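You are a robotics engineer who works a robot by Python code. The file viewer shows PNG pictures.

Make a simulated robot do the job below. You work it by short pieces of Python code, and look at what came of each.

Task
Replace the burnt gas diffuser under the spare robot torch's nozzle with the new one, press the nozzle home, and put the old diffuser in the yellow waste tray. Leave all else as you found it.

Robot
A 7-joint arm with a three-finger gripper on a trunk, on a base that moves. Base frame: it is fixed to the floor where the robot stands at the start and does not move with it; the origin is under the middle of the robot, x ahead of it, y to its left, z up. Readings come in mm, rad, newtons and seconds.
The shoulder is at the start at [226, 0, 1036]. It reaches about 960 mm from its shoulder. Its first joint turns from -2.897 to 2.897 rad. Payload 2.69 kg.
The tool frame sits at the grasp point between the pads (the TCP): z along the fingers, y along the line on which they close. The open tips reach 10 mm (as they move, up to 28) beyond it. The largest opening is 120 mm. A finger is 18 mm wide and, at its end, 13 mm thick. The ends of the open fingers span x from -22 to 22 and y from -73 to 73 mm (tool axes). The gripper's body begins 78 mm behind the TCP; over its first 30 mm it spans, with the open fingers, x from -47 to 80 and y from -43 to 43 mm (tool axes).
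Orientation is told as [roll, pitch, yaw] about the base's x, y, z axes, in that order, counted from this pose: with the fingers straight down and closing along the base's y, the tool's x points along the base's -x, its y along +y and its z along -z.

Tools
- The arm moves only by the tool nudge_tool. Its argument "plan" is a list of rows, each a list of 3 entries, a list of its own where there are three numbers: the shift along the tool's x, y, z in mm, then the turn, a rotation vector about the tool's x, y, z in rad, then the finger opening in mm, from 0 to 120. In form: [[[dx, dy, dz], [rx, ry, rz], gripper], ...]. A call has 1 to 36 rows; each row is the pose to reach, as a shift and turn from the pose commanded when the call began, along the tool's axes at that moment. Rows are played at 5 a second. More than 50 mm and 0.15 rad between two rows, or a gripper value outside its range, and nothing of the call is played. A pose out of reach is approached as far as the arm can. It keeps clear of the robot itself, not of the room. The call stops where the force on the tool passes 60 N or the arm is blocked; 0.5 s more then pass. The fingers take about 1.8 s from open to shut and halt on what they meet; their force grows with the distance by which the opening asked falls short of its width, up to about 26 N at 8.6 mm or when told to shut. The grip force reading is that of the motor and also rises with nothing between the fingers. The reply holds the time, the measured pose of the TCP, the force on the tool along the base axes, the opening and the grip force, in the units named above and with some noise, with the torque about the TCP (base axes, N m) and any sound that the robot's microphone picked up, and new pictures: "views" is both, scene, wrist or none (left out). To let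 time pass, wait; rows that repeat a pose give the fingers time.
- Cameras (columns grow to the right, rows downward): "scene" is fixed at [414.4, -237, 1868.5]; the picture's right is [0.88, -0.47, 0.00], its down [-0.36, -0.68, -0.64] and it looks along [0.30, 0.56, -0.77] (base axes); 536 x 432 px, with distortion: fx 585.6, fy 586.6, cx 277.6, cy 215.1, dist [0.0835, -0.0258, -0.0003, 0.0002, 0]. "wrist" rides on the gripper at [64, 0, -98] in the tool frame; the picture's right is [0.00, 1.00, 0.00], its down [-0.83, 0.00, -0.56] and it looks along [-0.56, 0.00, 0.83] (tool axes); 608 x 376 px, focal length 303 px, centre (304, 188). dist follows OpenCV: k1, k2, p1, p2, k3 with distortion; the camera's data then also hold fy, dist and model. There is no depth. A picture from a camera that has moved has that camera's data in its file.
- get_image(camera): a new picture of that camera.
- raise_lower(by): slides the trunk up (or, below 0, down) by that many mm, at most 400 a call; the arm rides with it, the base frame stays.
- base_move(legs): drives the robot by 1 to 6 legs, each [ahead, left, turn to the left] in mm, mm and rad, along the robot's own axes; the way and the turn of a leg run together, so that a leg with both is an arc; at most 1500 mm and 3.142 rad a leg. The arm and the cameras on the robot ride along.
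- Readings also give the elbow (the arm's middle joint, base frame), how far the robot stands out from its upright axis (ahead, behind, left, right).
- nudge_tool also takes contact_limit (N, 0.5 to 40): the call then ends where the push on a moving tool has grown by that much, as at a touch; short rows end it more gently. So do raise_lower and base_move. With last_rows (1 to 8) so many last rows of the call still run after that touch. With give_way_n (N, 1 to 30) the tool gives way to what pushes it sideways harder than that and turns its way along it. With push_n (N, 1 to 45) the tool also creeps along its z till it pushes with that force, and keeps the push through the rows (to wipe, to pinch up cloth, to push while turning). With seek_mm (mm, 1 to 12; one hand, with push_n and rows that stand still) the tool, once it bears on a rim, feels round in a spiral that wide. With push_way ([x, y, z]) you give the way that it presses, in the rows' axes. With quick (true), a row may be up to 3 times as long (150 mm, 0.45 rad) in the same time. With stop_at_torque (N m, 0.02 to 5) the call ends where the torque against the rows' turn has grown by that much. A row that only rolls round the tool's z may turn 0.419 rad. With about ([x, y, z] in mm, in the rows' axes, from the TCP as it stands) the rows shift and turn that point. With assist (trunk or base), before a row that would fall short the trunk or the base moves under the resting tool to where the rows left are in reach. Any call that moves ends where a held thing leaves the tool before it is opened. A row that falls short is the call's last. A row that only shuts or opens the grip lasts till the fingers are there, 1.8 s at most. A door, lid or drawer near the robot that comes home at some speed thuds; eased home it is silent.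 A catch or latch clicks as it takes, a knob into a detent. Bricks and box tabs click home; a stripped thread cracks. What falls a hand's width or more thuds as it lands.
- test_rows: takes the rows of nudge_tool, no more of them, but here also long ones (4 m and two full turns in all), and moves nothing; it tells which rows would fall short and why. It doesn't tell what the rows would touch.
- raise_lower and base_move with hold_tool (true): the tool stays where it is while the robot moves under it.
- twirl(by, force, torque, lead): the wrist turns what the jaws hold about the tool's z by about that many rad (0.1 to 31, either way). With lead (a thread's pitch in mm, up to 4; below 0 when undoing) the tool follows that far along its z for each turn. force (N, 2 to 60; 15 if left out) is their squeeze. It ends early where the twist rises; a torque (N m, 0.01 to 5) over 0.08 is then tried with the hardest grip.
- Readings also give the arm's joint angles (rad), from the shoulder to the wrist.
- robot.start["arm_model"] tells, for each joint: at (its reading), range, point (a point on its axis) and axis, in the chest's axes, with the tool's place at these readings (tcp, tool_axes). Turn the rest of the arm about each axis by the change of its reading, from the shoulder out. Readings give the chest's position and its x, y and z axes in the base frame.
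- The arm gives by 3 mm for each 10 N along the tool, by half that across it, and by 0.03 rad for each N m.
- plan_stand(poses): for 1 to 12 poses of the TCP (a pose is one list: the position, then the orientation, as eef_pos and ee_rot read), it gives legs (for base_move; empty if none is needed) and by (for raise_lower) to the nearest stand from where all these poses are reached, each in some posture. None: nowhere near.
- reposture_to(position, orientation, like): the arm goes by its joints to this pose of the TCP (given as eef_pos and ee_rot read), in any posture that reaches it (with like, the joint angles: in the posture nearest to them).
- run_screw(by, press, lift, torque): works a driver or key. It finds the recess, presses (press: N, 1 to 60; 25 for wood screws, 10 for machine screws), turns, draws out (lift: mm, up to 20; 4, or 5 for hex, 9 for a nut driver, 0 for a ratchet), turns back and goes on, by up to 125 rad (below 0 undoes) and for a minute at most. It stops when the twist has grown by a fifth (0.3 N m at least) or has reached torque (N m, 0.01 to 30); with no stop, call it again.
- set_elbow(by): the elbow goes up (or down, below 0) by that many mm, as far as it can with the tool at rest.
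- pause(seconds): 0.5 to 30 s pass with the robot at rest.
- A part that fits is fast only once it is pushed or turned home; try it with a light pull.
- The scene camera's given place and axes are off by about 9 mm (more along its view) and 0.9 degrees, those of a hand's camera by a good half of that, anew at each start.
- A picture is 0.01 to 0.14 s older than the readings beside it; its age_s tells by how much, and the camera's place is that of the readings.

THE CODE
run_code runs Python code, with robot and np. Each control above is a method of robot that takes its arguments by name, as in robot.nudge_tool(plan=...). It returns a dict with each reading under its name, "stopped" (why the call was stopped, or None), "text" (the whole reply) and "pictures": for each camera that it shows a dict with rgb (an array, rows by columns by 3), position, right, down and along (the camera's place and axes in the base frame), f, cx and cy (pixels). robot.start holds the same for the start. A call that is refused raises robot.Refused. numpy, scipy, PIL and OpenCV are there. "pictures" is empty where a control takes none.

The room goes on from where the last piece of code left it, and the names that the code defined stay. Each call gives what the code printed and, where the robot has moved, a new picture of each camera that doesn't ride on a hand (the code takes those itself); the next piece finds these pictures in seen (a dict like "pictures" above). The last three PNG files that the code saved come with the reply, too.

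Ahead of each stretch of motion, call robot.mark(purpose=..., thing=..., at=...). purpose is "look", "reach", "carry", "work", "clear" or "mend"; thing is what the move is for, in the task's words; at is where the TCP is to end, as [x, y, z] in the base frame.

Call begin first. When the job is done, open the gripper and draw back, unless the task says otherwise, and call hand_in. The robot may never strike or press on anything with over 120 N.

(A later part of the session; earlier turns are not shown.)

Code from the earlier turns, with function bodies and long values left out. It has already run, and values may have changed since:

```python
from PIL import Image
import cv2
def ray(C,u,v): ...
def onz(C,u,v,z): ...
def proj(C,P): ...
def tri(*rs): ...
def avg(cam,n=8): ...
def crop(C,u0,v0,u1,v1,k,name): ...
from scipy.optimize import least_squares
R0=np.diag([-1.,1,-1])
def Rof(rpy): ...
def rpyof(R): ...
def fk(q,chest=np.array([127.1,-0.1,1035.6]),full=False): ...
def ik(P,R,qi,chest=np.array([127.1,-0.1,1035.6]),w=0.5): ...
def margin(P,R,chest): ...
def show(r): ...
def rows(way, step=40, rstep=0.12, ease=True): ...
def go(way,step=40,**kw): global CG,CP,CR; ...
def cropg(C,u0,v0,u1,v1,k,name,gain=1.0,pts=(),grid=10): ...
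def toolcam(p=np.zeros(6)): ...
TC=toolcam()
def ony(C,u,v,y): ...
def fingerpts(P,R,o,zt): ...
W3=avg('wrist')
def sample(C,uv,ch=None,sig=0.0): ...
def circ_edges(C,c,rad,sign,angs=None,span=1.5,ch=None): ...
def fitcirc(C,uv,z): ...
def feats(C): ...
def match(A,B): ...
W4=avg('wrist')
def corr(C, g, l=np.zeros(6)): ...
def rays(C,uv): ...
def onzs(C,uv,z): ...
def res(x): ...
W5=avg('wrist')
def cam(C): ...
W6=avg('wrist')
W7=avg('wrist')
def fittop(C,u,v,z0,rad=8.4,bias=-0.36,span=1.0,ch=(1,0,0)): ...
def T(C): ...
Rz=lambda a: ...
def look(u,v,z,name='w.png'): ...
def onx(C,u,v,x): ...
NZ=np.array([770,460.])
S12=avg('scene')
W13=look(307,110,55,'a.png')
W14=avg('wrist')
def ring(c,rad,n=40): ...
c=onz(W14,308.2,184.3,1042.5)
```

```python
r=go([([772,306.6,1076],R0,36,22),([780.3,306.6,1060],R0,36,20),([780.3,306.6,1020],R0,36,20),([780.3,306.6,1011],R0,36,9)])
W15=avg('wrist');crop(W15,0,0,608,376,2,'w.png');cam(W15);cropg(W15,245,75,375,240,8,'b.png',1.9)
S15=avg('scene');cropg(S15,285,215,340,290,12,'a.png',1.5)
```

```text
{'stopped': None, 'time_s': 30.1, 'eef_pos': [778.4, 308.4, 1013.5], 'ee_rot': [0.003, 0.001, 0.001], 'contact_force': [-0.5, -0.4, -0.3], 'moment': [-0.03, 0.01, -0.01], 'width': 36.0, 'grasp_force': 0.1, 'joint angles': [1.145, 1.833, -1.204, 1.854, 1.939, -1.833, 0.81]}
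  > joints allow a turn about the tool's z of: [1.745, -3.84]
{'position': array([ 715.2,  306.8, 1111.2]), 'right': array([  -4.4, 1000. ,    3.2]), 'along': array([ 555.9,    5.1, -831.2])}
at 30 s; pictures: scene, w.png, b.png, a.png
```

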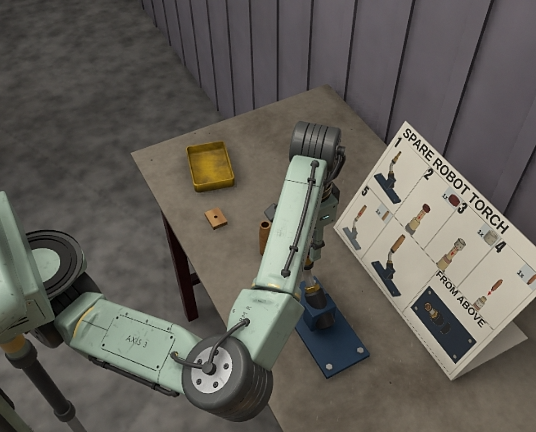

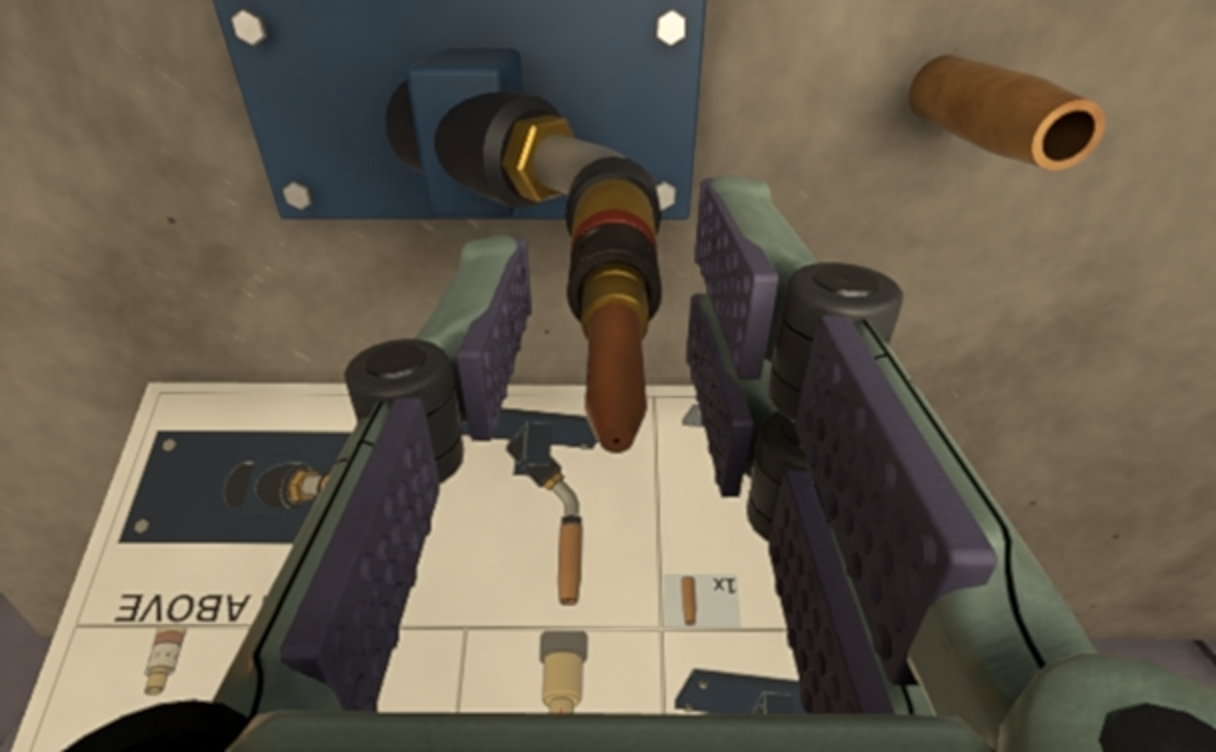

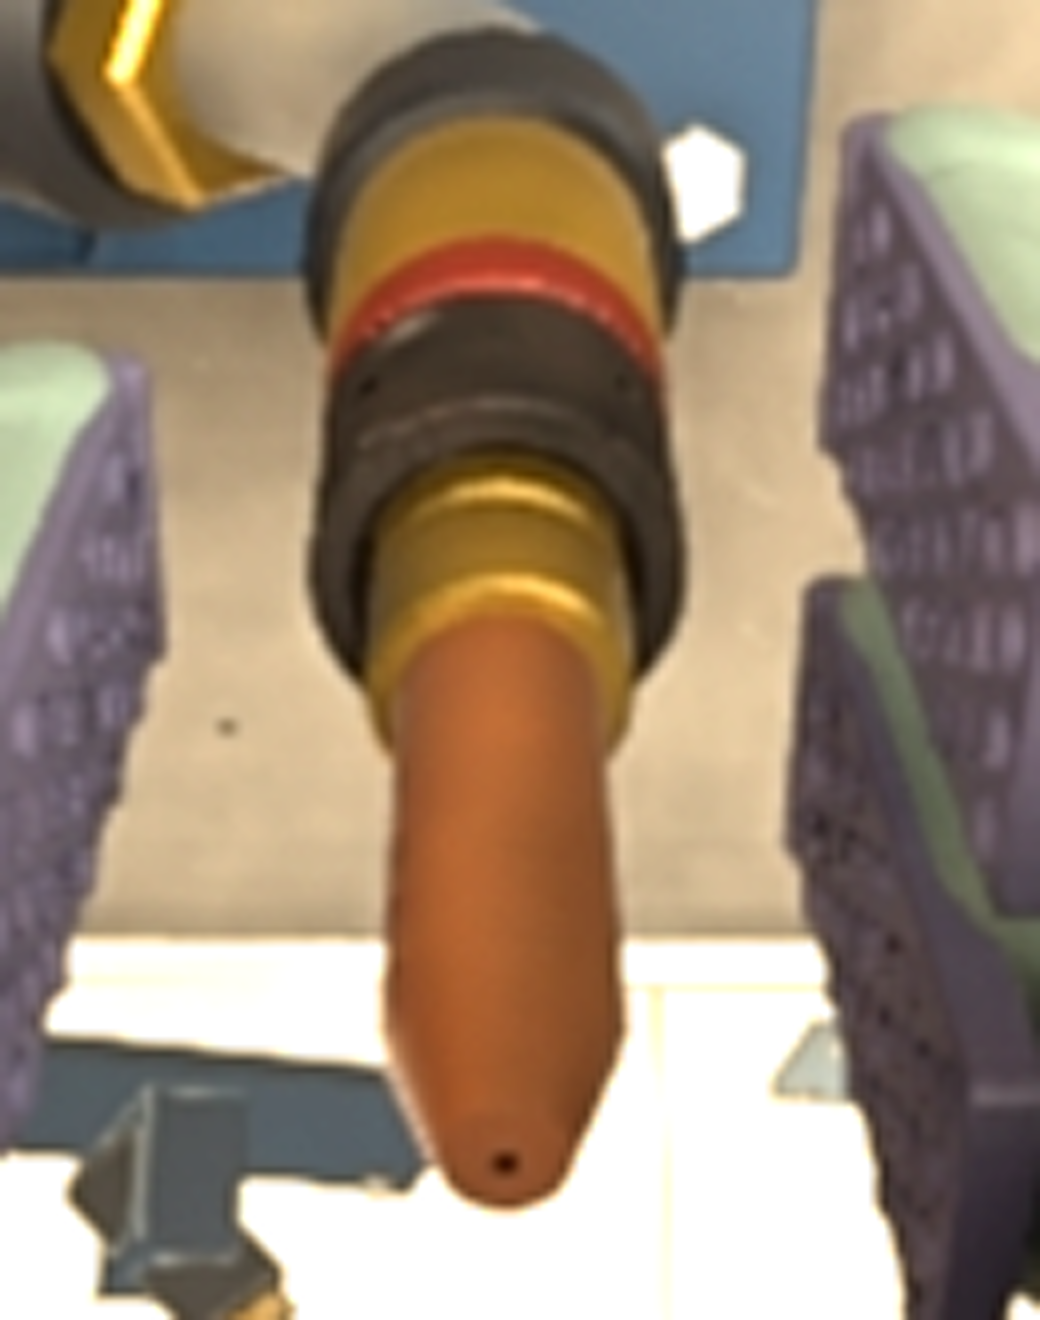

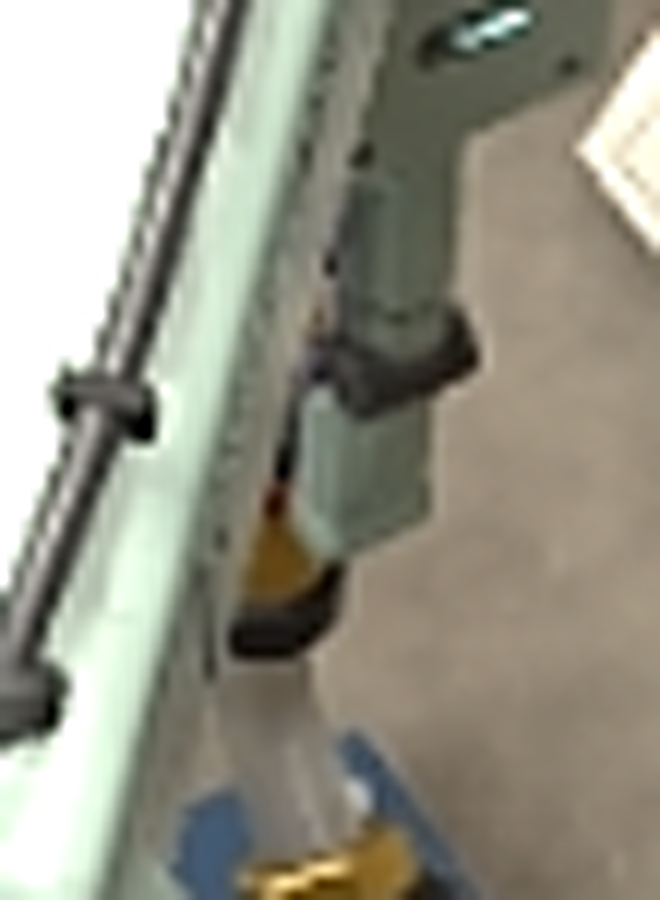

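```python
print(onz(TC,245+505/8,75+1162/8,-98+1111.2-1042.5))
AD=np.array([780.1,306.7])
r=go([([*AD,1009.5],R0,26),([*AD,1009.5],R0,14),([*AD,1009.5],R0,14),([*AD,1009.5],R0,14)])
W16=avg('wrist');cam(W16);cropg(W16,245,75,375,240,6,'a.png',1.9)
robot.mark(purpose='work',thing='burnt gas diffuser (draw it off the post)',at=[780,307,1090])
if abs(r['contact_force'][0])<3 and abs(r['contact_force'][1])<3:
    r=go([([*AD,1021],R0,14,2),([*AD,1021],R0,14),([*AD,1021],R0,14)],contact_limit=6)
    W17=avg('wrist');cam(W17);cropg(W17,245,75,375,240,6,'b.png',1.9)
```

```text
[  6.56   1.21 -29.3 ]
{'stopped': None, 'time_s': 31.3, 'eef_pos': [778.0, 307.7, 1010.5], 'ee_rot': [0.003, 0.001, -0.001], 'contact_force': [-0.3, 0.9, -0.6], 'moment': [0.01, -0.03, -0.01], 'width': 19.6, 'grasp_force': 12.4, 'joint angles': [1.145, 1.831, -1.204, 1.859, 1.937, -1.831, 0.812]}
  > mean force: [0.25, -0.01, -0.16]
  > joints allow a turn about the tool's z of: [1.745, -3.84]
{'position': array([ 713.8,  306.9, 1109.3]), 'right': array([  -4.7, 1000. ,    3. ]), 'along': array([ 555.7,    5.2, -831.4])}
{'stopped': None, 'time_s': 33.1, 'eef_pos': [779.6, 306.9, 1023.3], 'ee_rot': [0.003, 0.001, -0.001], 'contact_force': [0.2, -1.3, -0.2], 'moment': [0.01, 0.05, 0.0], 'width': 19.6, 'grasp_force': 12.4, 'joint angles': [1.145, 1.857, -1.196, 1.838, 1.962, -1.836, 0.803]}
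  > mean force: [-0.66, 0.02, 0.0]
  > joints allow a turn about the tool's z of: [1.571, -3.84]
{'position': array([ 714.1,  307. , 1120.4]), 'right': array([  -3.5, 1000. ,    3.2]), 'along': array([ 556.6,    4.6, -830.8])}
at 33 s; pictures: scene, a.png, b.png
```

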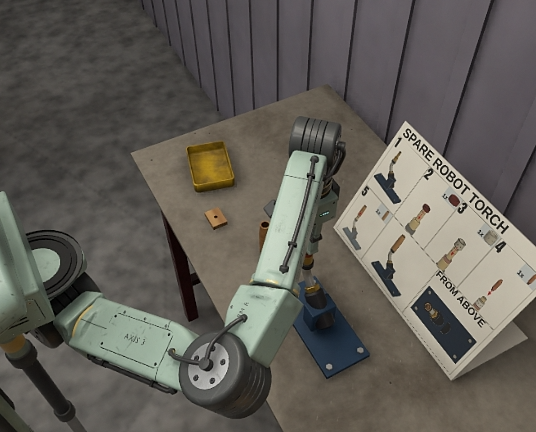

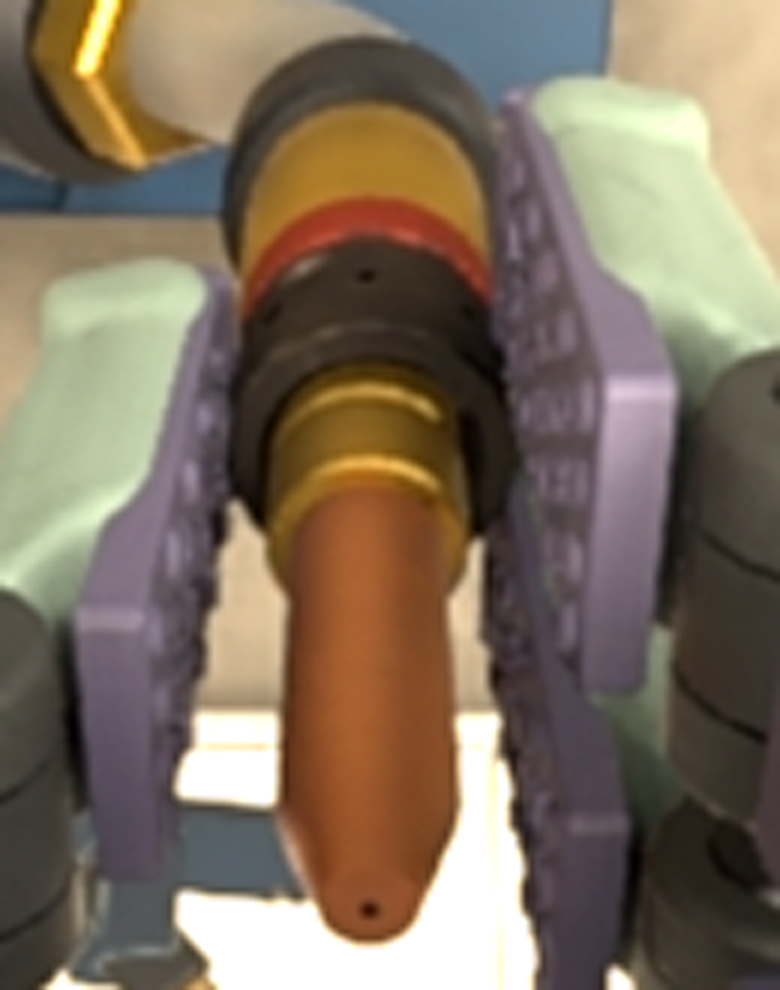

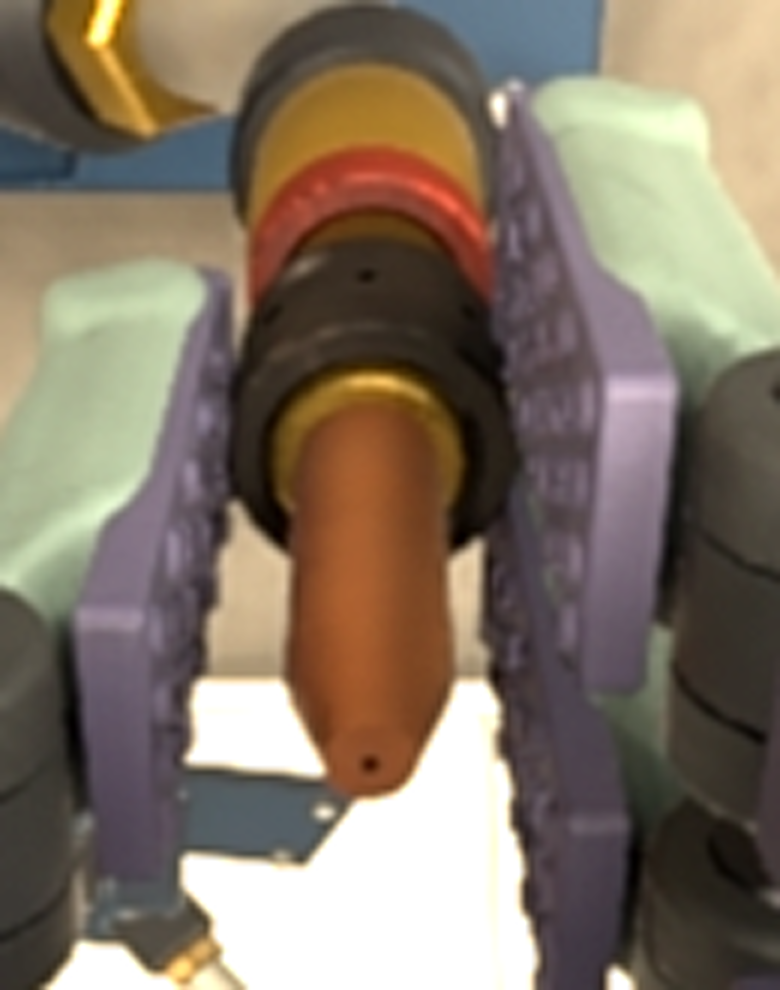

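```python
AD=np.array([779.9,306.6])
r=go([([*AD,1045],R0,14,6),([*AD,1086],R0,14,11)])
W18=avg('wrist');cam(W18);cropg(W18,245,45,375,210,6,'a.png',1.9)
robot.mark(purpose='carry',thing='old diffuser to the yellow waste tray',at=[760,750,836])
r=go([([779,325,1092],R0,14,20),([772,520,1070],R0,14,45),([764,680,990],R0,14,45),([760,742,925],R0,14,35),([760,750,895],R0,14,20)])
W19=avg('wrist');cam(W19);crop(W19,0,0,608,376,2,'w.png')
```

```text
{'stopped': None, 'time_s': 35.4, 'eef_pos': [778.5, 308.1, 1086.9], 'ee_rot': [0.003, 0.001, 0.001], 'contact_force': [-0.2, 0.4, -0.3], 'moment': [0.02, 0.03, -0.01], 'width': 19.6, 'grasp_force': 13.0, 'joint angles': [1.115, 1.941, -1.117, 1.714, 2.033, -1.929, 0.773]}
  > joints allow a turn about the tool's z of: [1.222, -3.665]
{'position': array([ 714.5,  306.8, 1186.7]), 'right': array([  -1.8, 1000. ,    2.3]), 'along': array([ 556.1,    3. , -831.1])}
{'stopped': None, 'time_s': 38.8, 'eef_pos': [758.4, 750.7, 895.0], 'ee_rot': [0.003, -0.001, 0.001], 'contact_force': [0.8, 0.0, 0.6], 'moment': [0.02, 0.01, 0.01], 'width': 19.6, 'grasp_force': 12.5, 'joint angles': [0.061, 1.852, -1.613, 1.555, 1.852, -1.532, 1.485]}
  > joints allow a turn about the tool's z of: [1.571, -4.363]
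{'position': array([694.1, 750.5, 992.5]), 'right': array([  -2.6, 1000. ,    2.6]), 'along': array([ 557.5,    3.6, -830.1])}
at 39 s; pictures: scene, a.png, w.png
```

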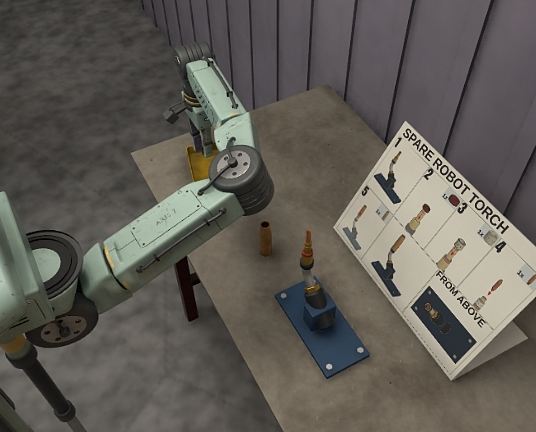

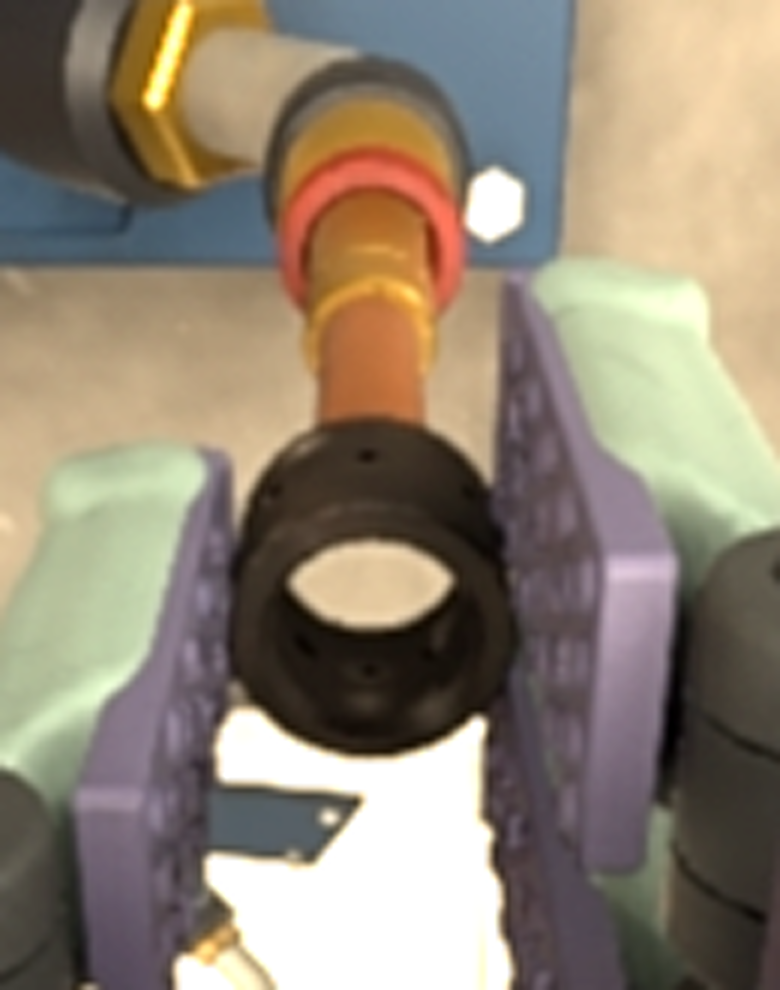

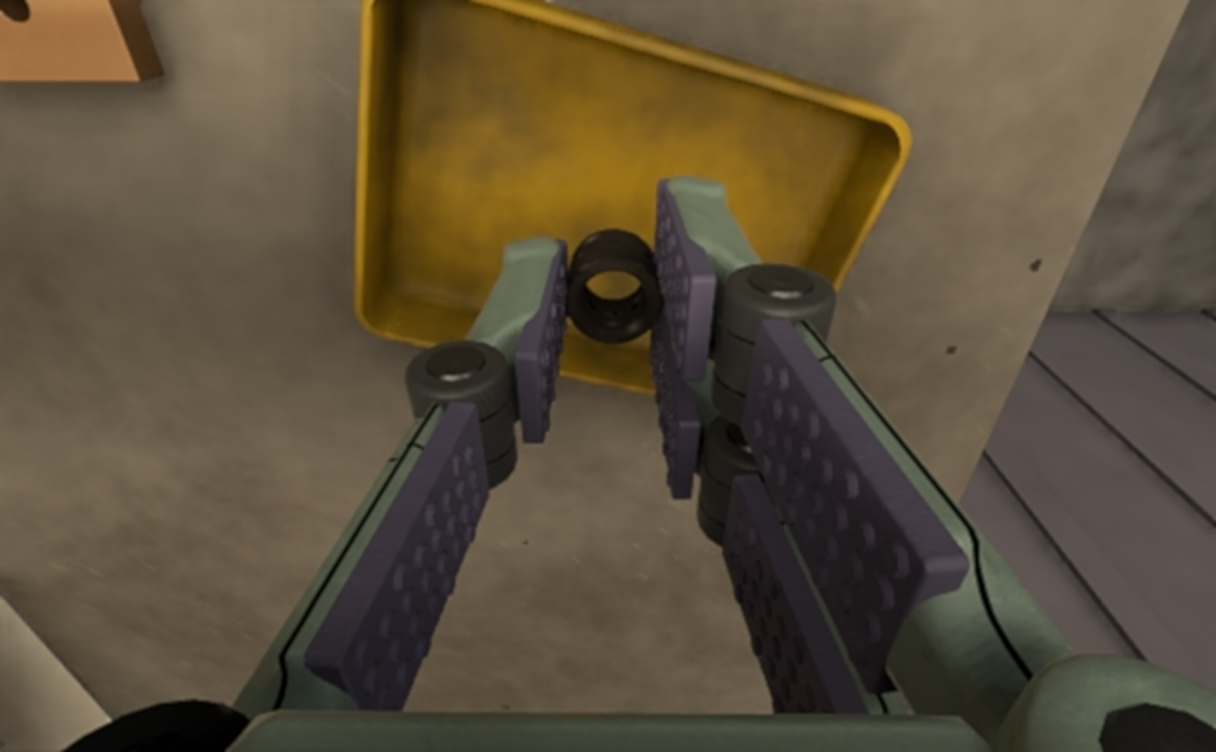

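```python
print([onz(W19,u/2,v/2,828) for u,v in((358,325),(912,125))])
r=go([([760,750,855],R0,14,20),([760,750,843],R0,14,12)])
r=go([([760,750,828],R0,14,2)],contact_limit=2.5)
W20=avg('wrist');cam(W20);crop(W20,0,0,608,376,2,'w.png')
```

```text
[array([785.64, 673.81, 828.  ]), array([727.01, 828.95, 828.  ])]
{'stopped': None, 'time_s': 39.7, 'eef_pos': [758.9, 751.0, 843.7], 'ee_rot': [0.003, 0.001, 0.001], 'contact_force': [0.0, -0.6, -0.2], 'moment': [-0.04, -0.03, -0.02], 'width': 19.6, 'grasp_force': 12.1, 'joint angles': [0.059, 1.789, -1.679, 1.583, 1.789, -1.461, 1.501]}
  > joints allow a turn about the tool's z of: [1.571, -4.363]
{'stopped': "stopped in row 6: the force on the tool changed by as much as was asked; the commanded pose now lies on the row's line, as far along as the tool got", 'time_s': 41.3, 'eef_pos': [758.1, 751.2, 836.8], 'ee_rot': [0.003, 0.001, -0.001], 'contact_force': [0.0, -0.6, 0.2], 'moment': [-0.01, 0.0, 0.0], 'width': 19.6, 'grasp_force': 12.3, 'joint angles': [0.059, 1.778, -1.684, 1.587, 1.777, -1.454, 1.504]}
  > joints allow a turn about the tool's z of: [1.571, -4.538]
  > stopped in row 6: the force on the tool changed by as much as was asked; the commanded pose now lies on the row's line, as far along as the tool got
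{'position': array([693.5, 750.3, 935. ]), 'right': array([  -5. , 1000. ,    2.6]), 'along': array([ 555.7,    4.9, -831.4])}
at 41 s; pictures: scene, w.png
```

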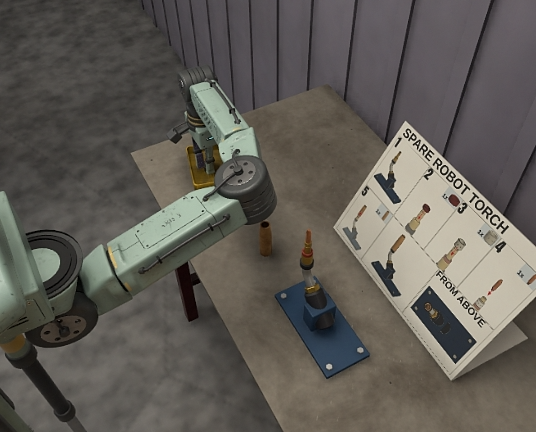

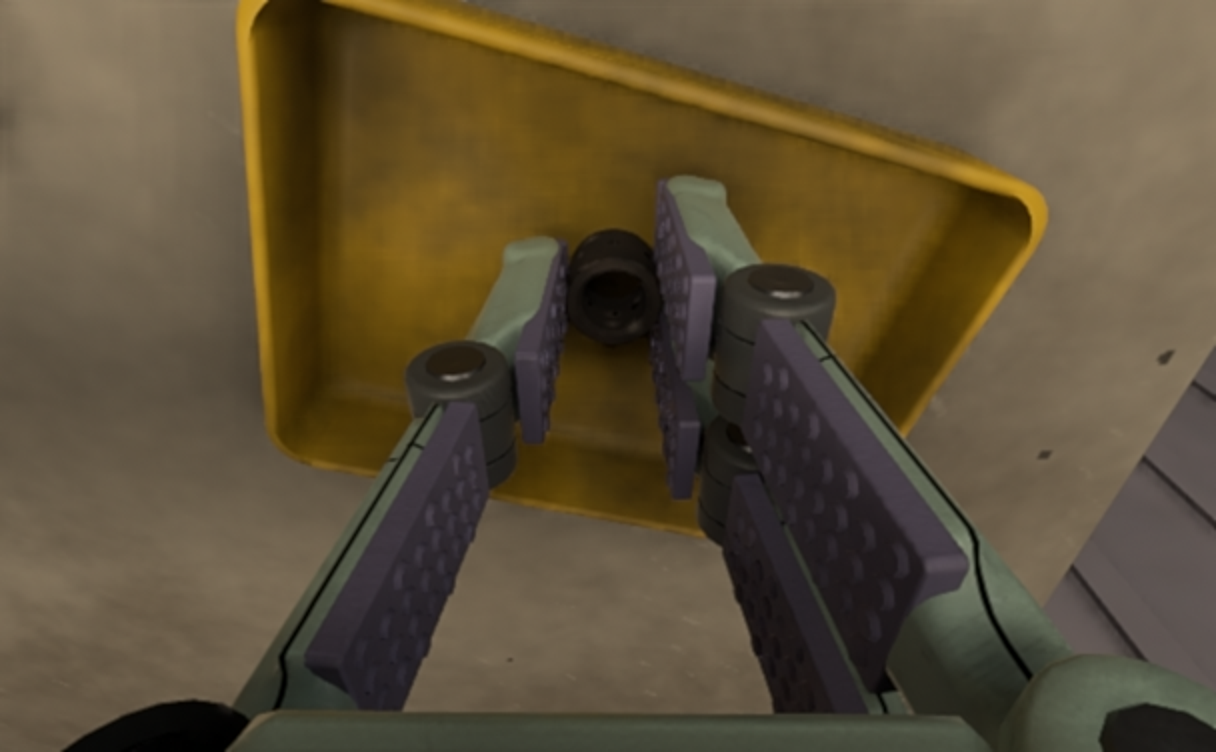

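```python
CP=np.array([760,750,836.4]);CR=R0.copy()
robot.mark(purpose='clear',thing='old diffuser',at=[760,750,890])
r=go([([760,750,836.4],R0,36),([760,750,848],R0,36),([760,750,890],R0,36,25)])
W21=avg('wrist');cam(W21);crop(W21,0,0,608,376,2,'a.png')
robot.mark(purpose='reach',thing='new gas diffuser',at=[674,33,831])
way=[([745,725,925],R0,40,48),([690,600,965],R0,40,48),([672,470,965],R0,40,48),([672,200,950],R0,40,48),([674,70,915],R0,40,45),([674.5,36,890],R0,40,25),([674.5,32.5,875],R0,40,20)]
print(robot.test_rows(plan=rows(way)[0])['text'])
r=go(way)
W22=avg('wrist');cam(W22);crop(W22,0,0,608,376,2,'w.png');cropg(W22,270,70,345,140,12,'b.png',1.0)
```

```text
{'stopped': None, 'time_s': 43.0, 'eef_pos': [758.6, 751.0, 891.6], 'ee_rot': [0.004, 0.001, -0.001], 'contact_force': [0.7, -0.7, -0.1], 'moment': [-0.03, -0.03, -0.01], 'width': 35.7, 'grasp_force': 0.0, 'joint angles': [0.063, 1.843, -1.614, 1.56, 1.843, -1.527, 1.489]}
  > joints allow a turn about the tool's z of: [1.571, -4.363]
{'position': array([694.6, 750.6, 989.9]), 'right': array([  -3.2, 1000. ,    3.3]), 'along': array([ 556.2,    4.5, -831. ])}
every row is in reach
{'stopped': None, 'time_s': 47.3, 'eef_pos': [673.0, 31.0, 876.5], 'ee_rot': [0.003, -0.001, 0.001], 'contact_force': [-0.7, -0.4, -0.1], 'moment': [0.01, 0.0, 0.01], 'width': 39.8, 'grasp_force': 0.1, 'joint angles': [1.754, 1.641, -1.428, 1.869, 1.681, -1.686, 0.126]}
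  > joints allow a turn about the tool's z of: [2.793, -3.142]
{'position': array([608.9,  30.4, 974.5]), 'right': array([  -5.8, 1000. ,    2.6]), 'along': array([ 557.6,    5.4, -830.1])}
at 47 s; pictures: scene, a.png, w.png, b.png
```

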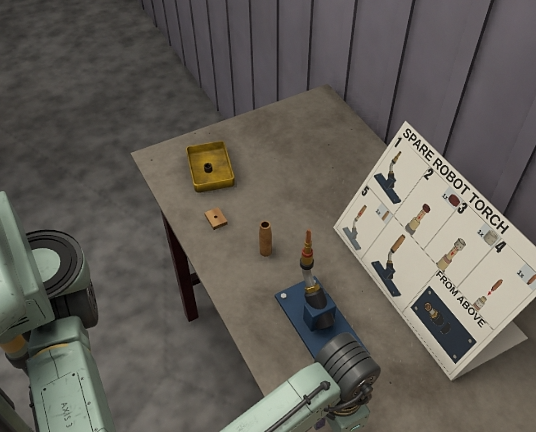

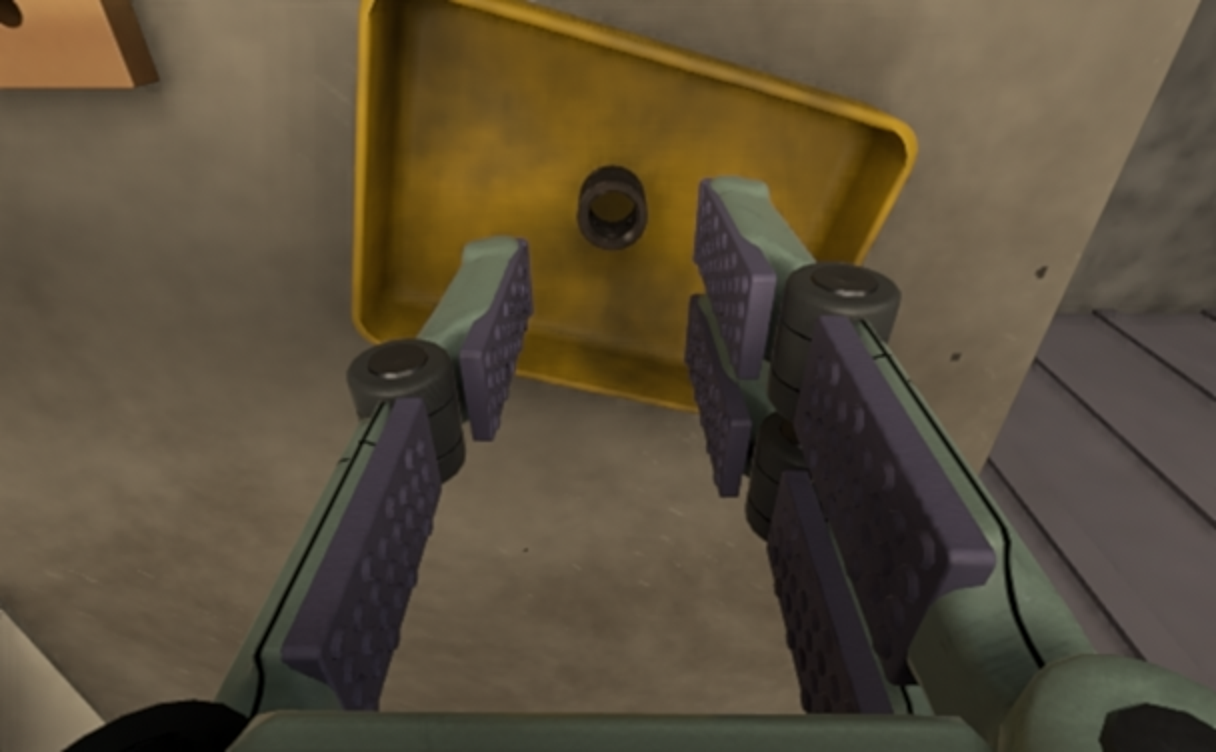

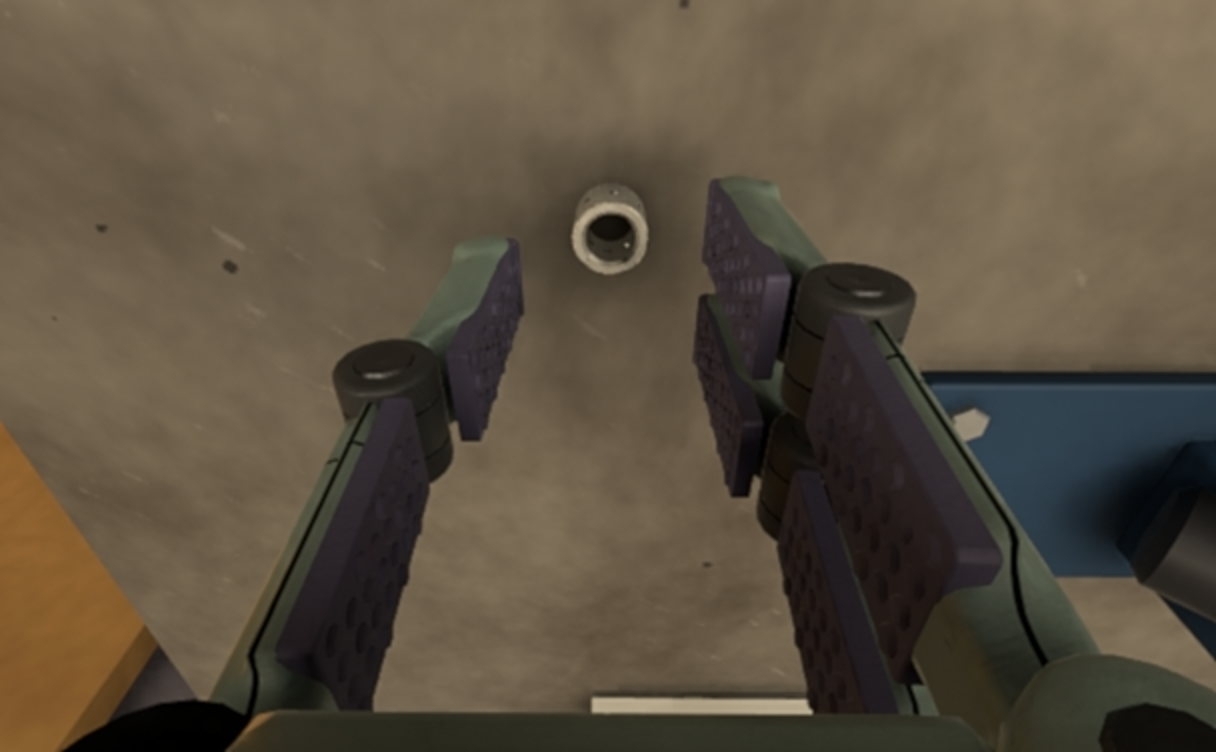

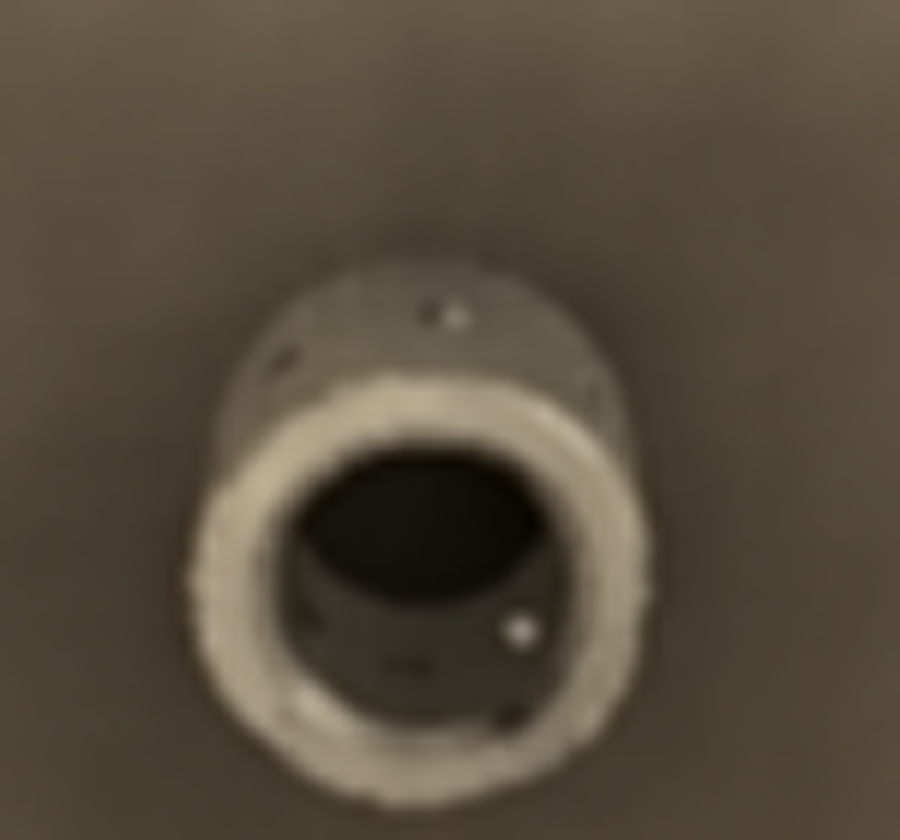

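```python
def fitring(C,u,v,z,rad,sign,angs=None,span=1.0,ch=None,fixz=False):
    C=T(C)
    for it in range(3):
        c=onz(C,u,v,z);e=circ_edges(C,c,rad,sign,angs=angs,span=span,ch=ch)
        if fixz:
            f,_=fitcirc(C,e,z);p=np.r_[f[:2],z];rad=f[2]
        else:
            s=least_squares(lambda p:np.linalg.norm(onzs(C,e,p[2])[:,:2]-p[:2],axis=1)-rad,c,loss='soft_l1',f_scale=.05);p=s.x;_=np.std(s.fun)
        z=p[2];u,v=proj(C,p)
    return p,round(rad,2),round(_,3)
far=np.linspace(1.9,2*np.pi-1.9,30)
print('old in hand',fitring(W18,307.3,149.8,17,10.1,1,angs=far,fixz=True))
print('old in tray',fitring(W21,306.3,107.5,17+54.9,10.1,1,angs=np.linspace(1.4,2*np.pi-1.4,30),fixz=True))
print('new',fitring(W22,305,119,61,10.1,-1))
for z in (58,60,62): print(fitring(W22,305,119,z,10.1,-1,fixz=True))
```

```text
old in hand (array([ 6.22,  1.3 , 17.  ]), np.float64(10.45), np.float64(0.187))
old in tray (array([ 5.15,  1.26, 71.9 ]), np.float64(10.2), np.float64(0.064))
new (array([ 4.14,  0.66, 57.23]), 10.1, np.float64(0.186))
(array([ 3.84,  0.69, 58.  ]), np.float64(10.14), np.float64(0.185))
(array([ 3.07,  0.69, 60.  ]), np.float64(10.28), np.float64(0.188))
(array([ 2.3,  0.7, 62. ]), np.float64(10.4), np.float64(0.19))
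at 47 s; pictures: none, as the robot has not moved
```

```python
ND=np.array([677,32.0])
r=go([([*ND,845],R0,32,15),([*ND,832],R0,32,7)])
W23=avg('wrist');cam(W23);cropg(W23,245,45,375,210,6,'a.png',1.3)
print('new',fitring(W23,307,149,17,10.3,-1,span=1.5));print(fitring(W23,307,149,17,10.3,-1,span=1.5,fixz=True))
```

```text
{'stopped': None, 'time_s': 48.7, 'eef_pos': [675.3, 32.6, 832.9], 'ee_rot': [0.003, -0.001, 0.001], 'contact_force': [1.1, -0.4, -0.7], 'moment': [0.01, -0.01, -0.01], 'width': 31.6, 'grasp_force': 0.0, 'joint angles': [1.752, 1.576, -1.492, 1.88, 1.602, -1.642, 0.129]}
  > joints allow a turn about the tool's z of: [2.793, -3.142]
{'position': array([611.6,  30.6, 931.3]), 'right': array([  -4.2, 1000. ,    0.9]), 'along': array([ 557. ,    3. , -830.6])}
new (array([ 4.82,  0.81, 17.55]), 10.3, np.float64(0.182))
(array([ 5.09,  0.8 , 17.  ]), np.float64(10.23), np.float64(0.173))
at 49 s; pictures: scene, a.png
```

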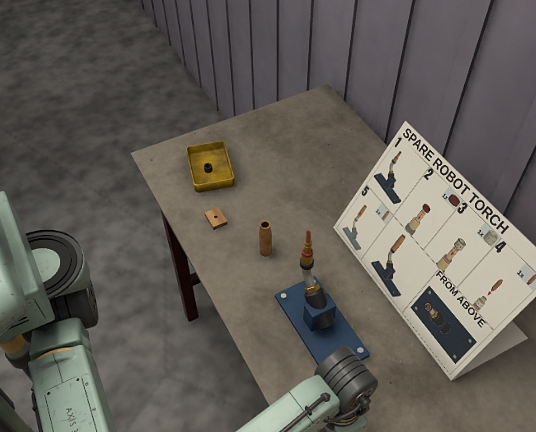

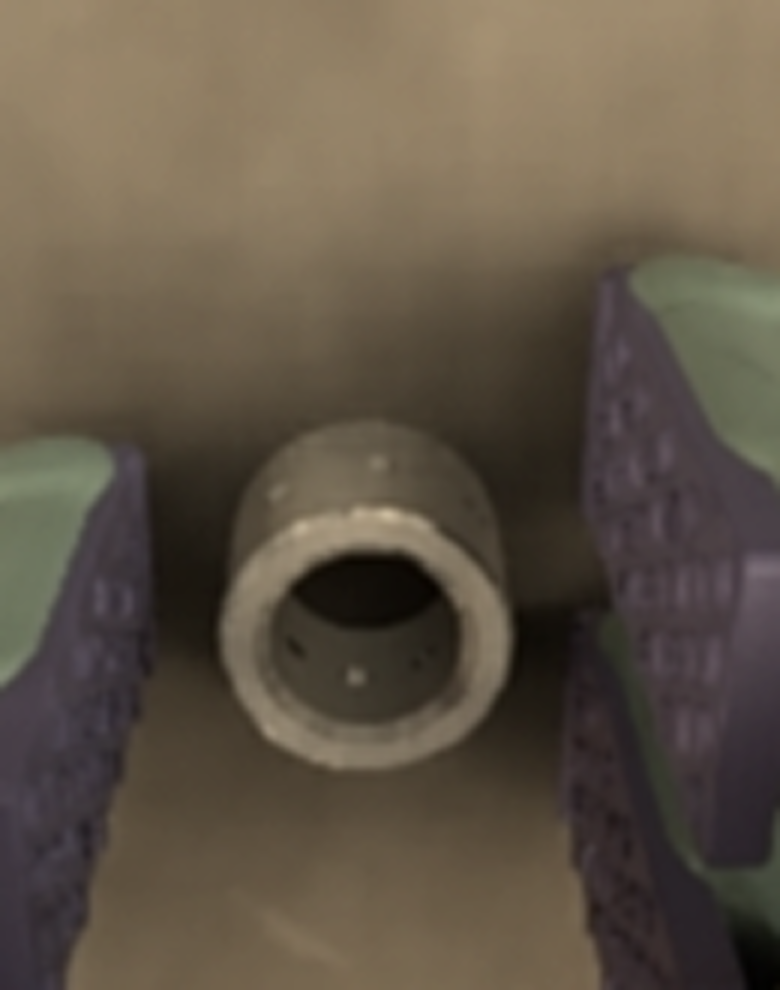

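```python
ND=np.array([677.5,31.7])
r=go([([*ND,832],R0,24),([*ND,832],R0,14),([*ND,832],R0,14)])
W24=avg('wrist');cam(W24)
print(fitring(W24,307,149,17,10.3,-1,span=1.5,fixz=True))
if 18.5<r['width']<21:
    robot.mark(purpose='carry',thing='new gas diffuser onto the torch',at=[780,307,1009])
    r=go([([*ND,845],R0,14),([679,38,900],R0,14,30),([700,110,1030],R0,14,42),([745,225,1095],R0,14,42),([775,296,1098],R0,14,30),([*AD,1094],R0,14),([*AD,1086],R0,14),([*AD,1086],R0,14)])
    W25=avg('wrist');cam(W25)
def side(Cs,u0,v0,u1,v1,k,name,gain=1.6):
    Image.fromarray(np.hstack([cv2.resize(np.clip(C['rgb'][v0:v1,u0:u1]*gain,0,255).astype(np.uint8),None,fx=k,fy=k,interpolation=cv2.INTER_CUBIC) for C in Cs])).save(name)
side([W18,W25],265,45,350,180,8,'a.png')
```

```text
{'stopped': None, 'time_s': 49.9, 'eef_pos': [675.3, 32.7, 832.7], 'ee_rot': [0.003, -0.001, 0.001], 'contact_force': [0.6, -0.8, -0.2], 'moment': [0.01, 0.01, 0.02], 'width': 19.7, 'grasp_force': 13.2, 'joint angles': [1.752, 1.576, -1.492, 1.881, 1.6, -1.642, 0.131]}
  > mean force: [0.07, 0.19, 0.0]
  > joints allow a turn about the tool's z of: [2.793, -3.142]
{'position': array([611.7,  30.8, 931.1]), 'right': array([  -4.2, 1000. ,    0.7]), 'along': array([ 556.9,    2.9, -830.6])}
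(array([ 5.17,  1.04, 17.  ]), np.float64(10.15), np.float64(0.332))
{'stopped': None, 'time_s': 53.5, 'eef_pos': [778.7, 308.3, 1087.5], 'ee_rot': [0.003, 0.001, 0.001], 'contact_force': [-0.1, 0.0, 0.0], 'moment': [0.03, -0.03, 0.02], 'width': 19.7, 'grasp_force': 12.9, 'joint angles': [1.154, 2.021, -1.176, 1.716, 2.094, -1.852, 0.731]}
  > joints allow a turn about the tool's z of: [0.524, -3.665]
{'position': array([ 714.2,  308.1, 1185.5]), 'right': array([  -5.3, 1000. ,    0.2]), 'along': array([ 556.3,    3.2, -831. ])}
at 53 s; pictures: scene, a.png
```

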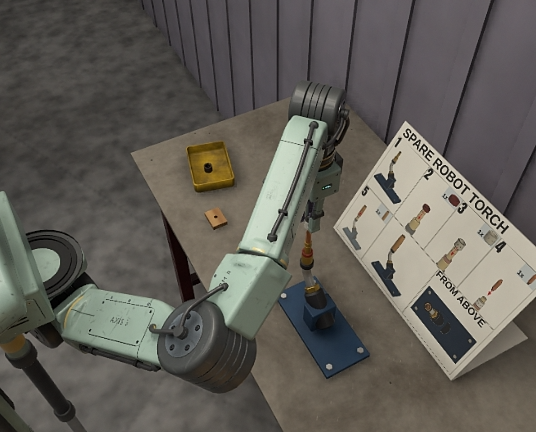

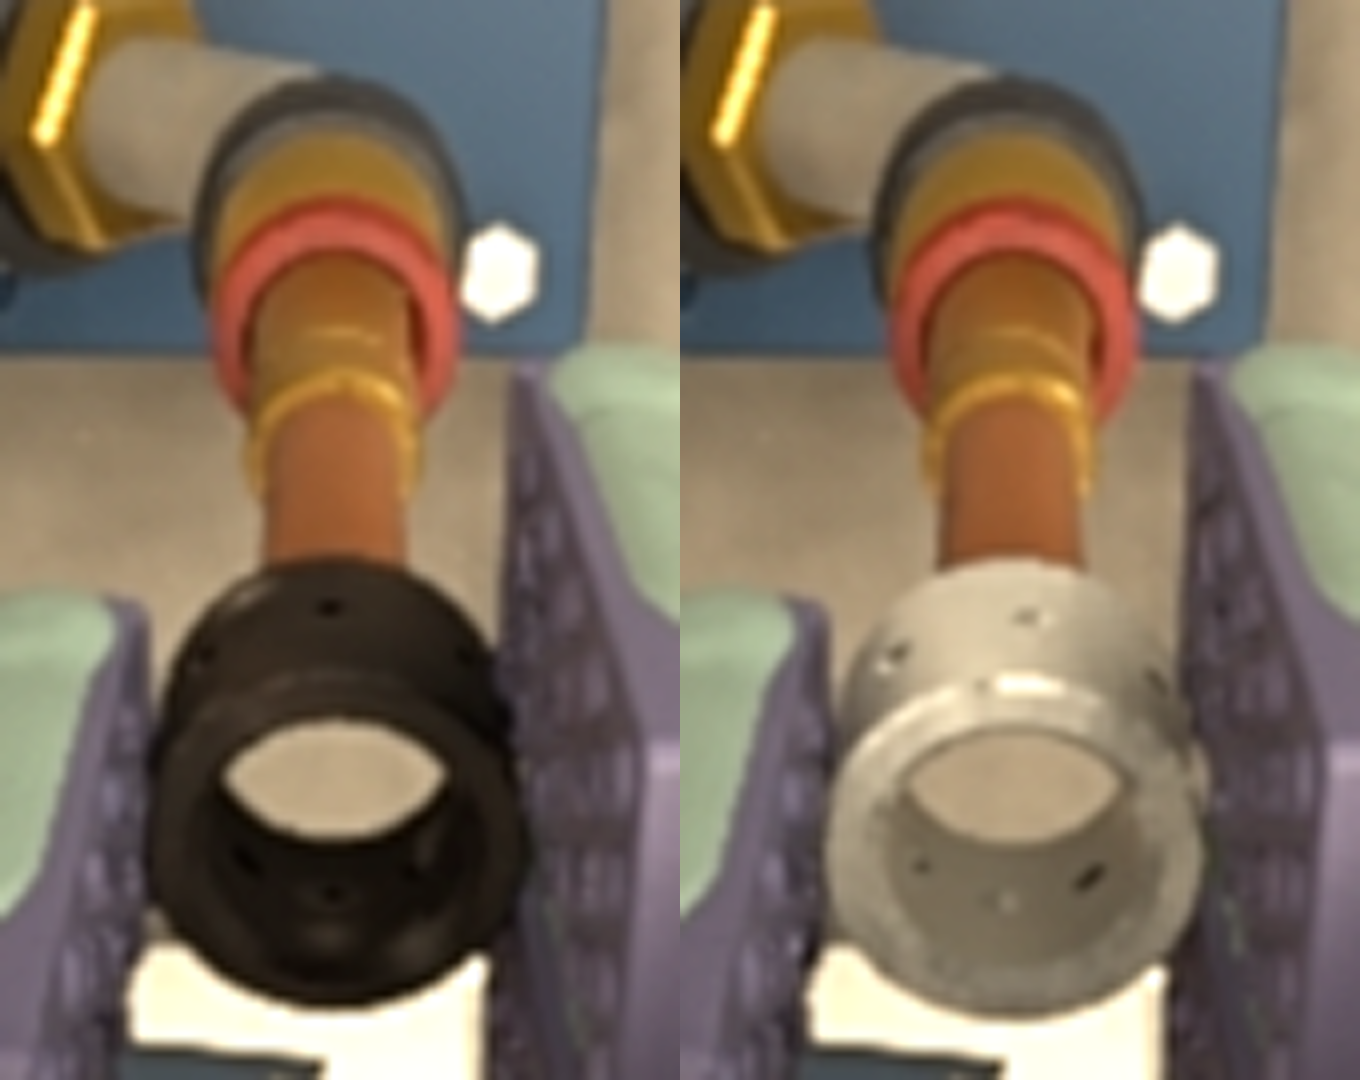

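```python
AD2=np.array([779.6,306.4])
r=go([([*AD2,1070],R0,14,8),([*AD2,1046],R0,14,8)])
W26=avg('wrist');cam(W26)
if np.linalg.norm(r['contact_force'])<2.5:
    r=go([([*AD2,1004],R0,14,2.5)],contact_limit=3)
W27=avg('wrist');cam(W27)
side([W26,W16,W27],265,60,350,240,6,'a.png')
```

```text
{'stopped': None, 'time_s': 55.0, 'eef_pos': [778.6, 306.3, 1045.5], 'ee_rot': [0.003, 0.001, 0.001], 'contact_force': [-0.9, -1.1, 0.0], 'moment': [-0.04, 0.02, -0.02], 'width': 19.7, 'grasp_force': 12.9, 'joint angles': [1.173, 1.97, -1.222, 1.798, 2.051, -1.791, 0.752]}
  > joints allow a turn about the tool's z of: [0.873, -3.84]
{'position': array([ 712.8,  306.8, 1144.6]), 'right': array([  -6.2, 1000. ,    2.3]), 'along': array([ 556.1,    5.3, -831.1])}
{'stopped': "stopped in row 17: the force on the tool changed by as much as was asked; the commanded pose now lies on the row's line, as far along as the tool got", 'time_s': 58.8, 'eef_pos': [778.4, 307.5, 1009.9], 'ee_rot': [0.003, -0.001, 0.001], 'contact_force': [0.2, 0.6, 0.8], 'moment': [-0.01, 0.0, -0.02], 'width': 19.7, 'grasp_force': 13.2, 'joint angles': [1.178, 1.915, -1.262, 1.862, 1.995, -1.747, 0.777]}
  > joints allow a turn about the tool's z of: [1.222, -3.84]
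  > stopped in row 17: the force on the tool changed by as much as was asked; the commanded pose now lies on the row's line, as far along as the tool got
{'position': array([ 713.7,  306.3, 1109.2]), 'right': array([  -5.4, 1000. ,    2. ]), 'along': array([ 556.5,    4.7, -830.9])}
at 59 s; pictures: scene, a.png
```

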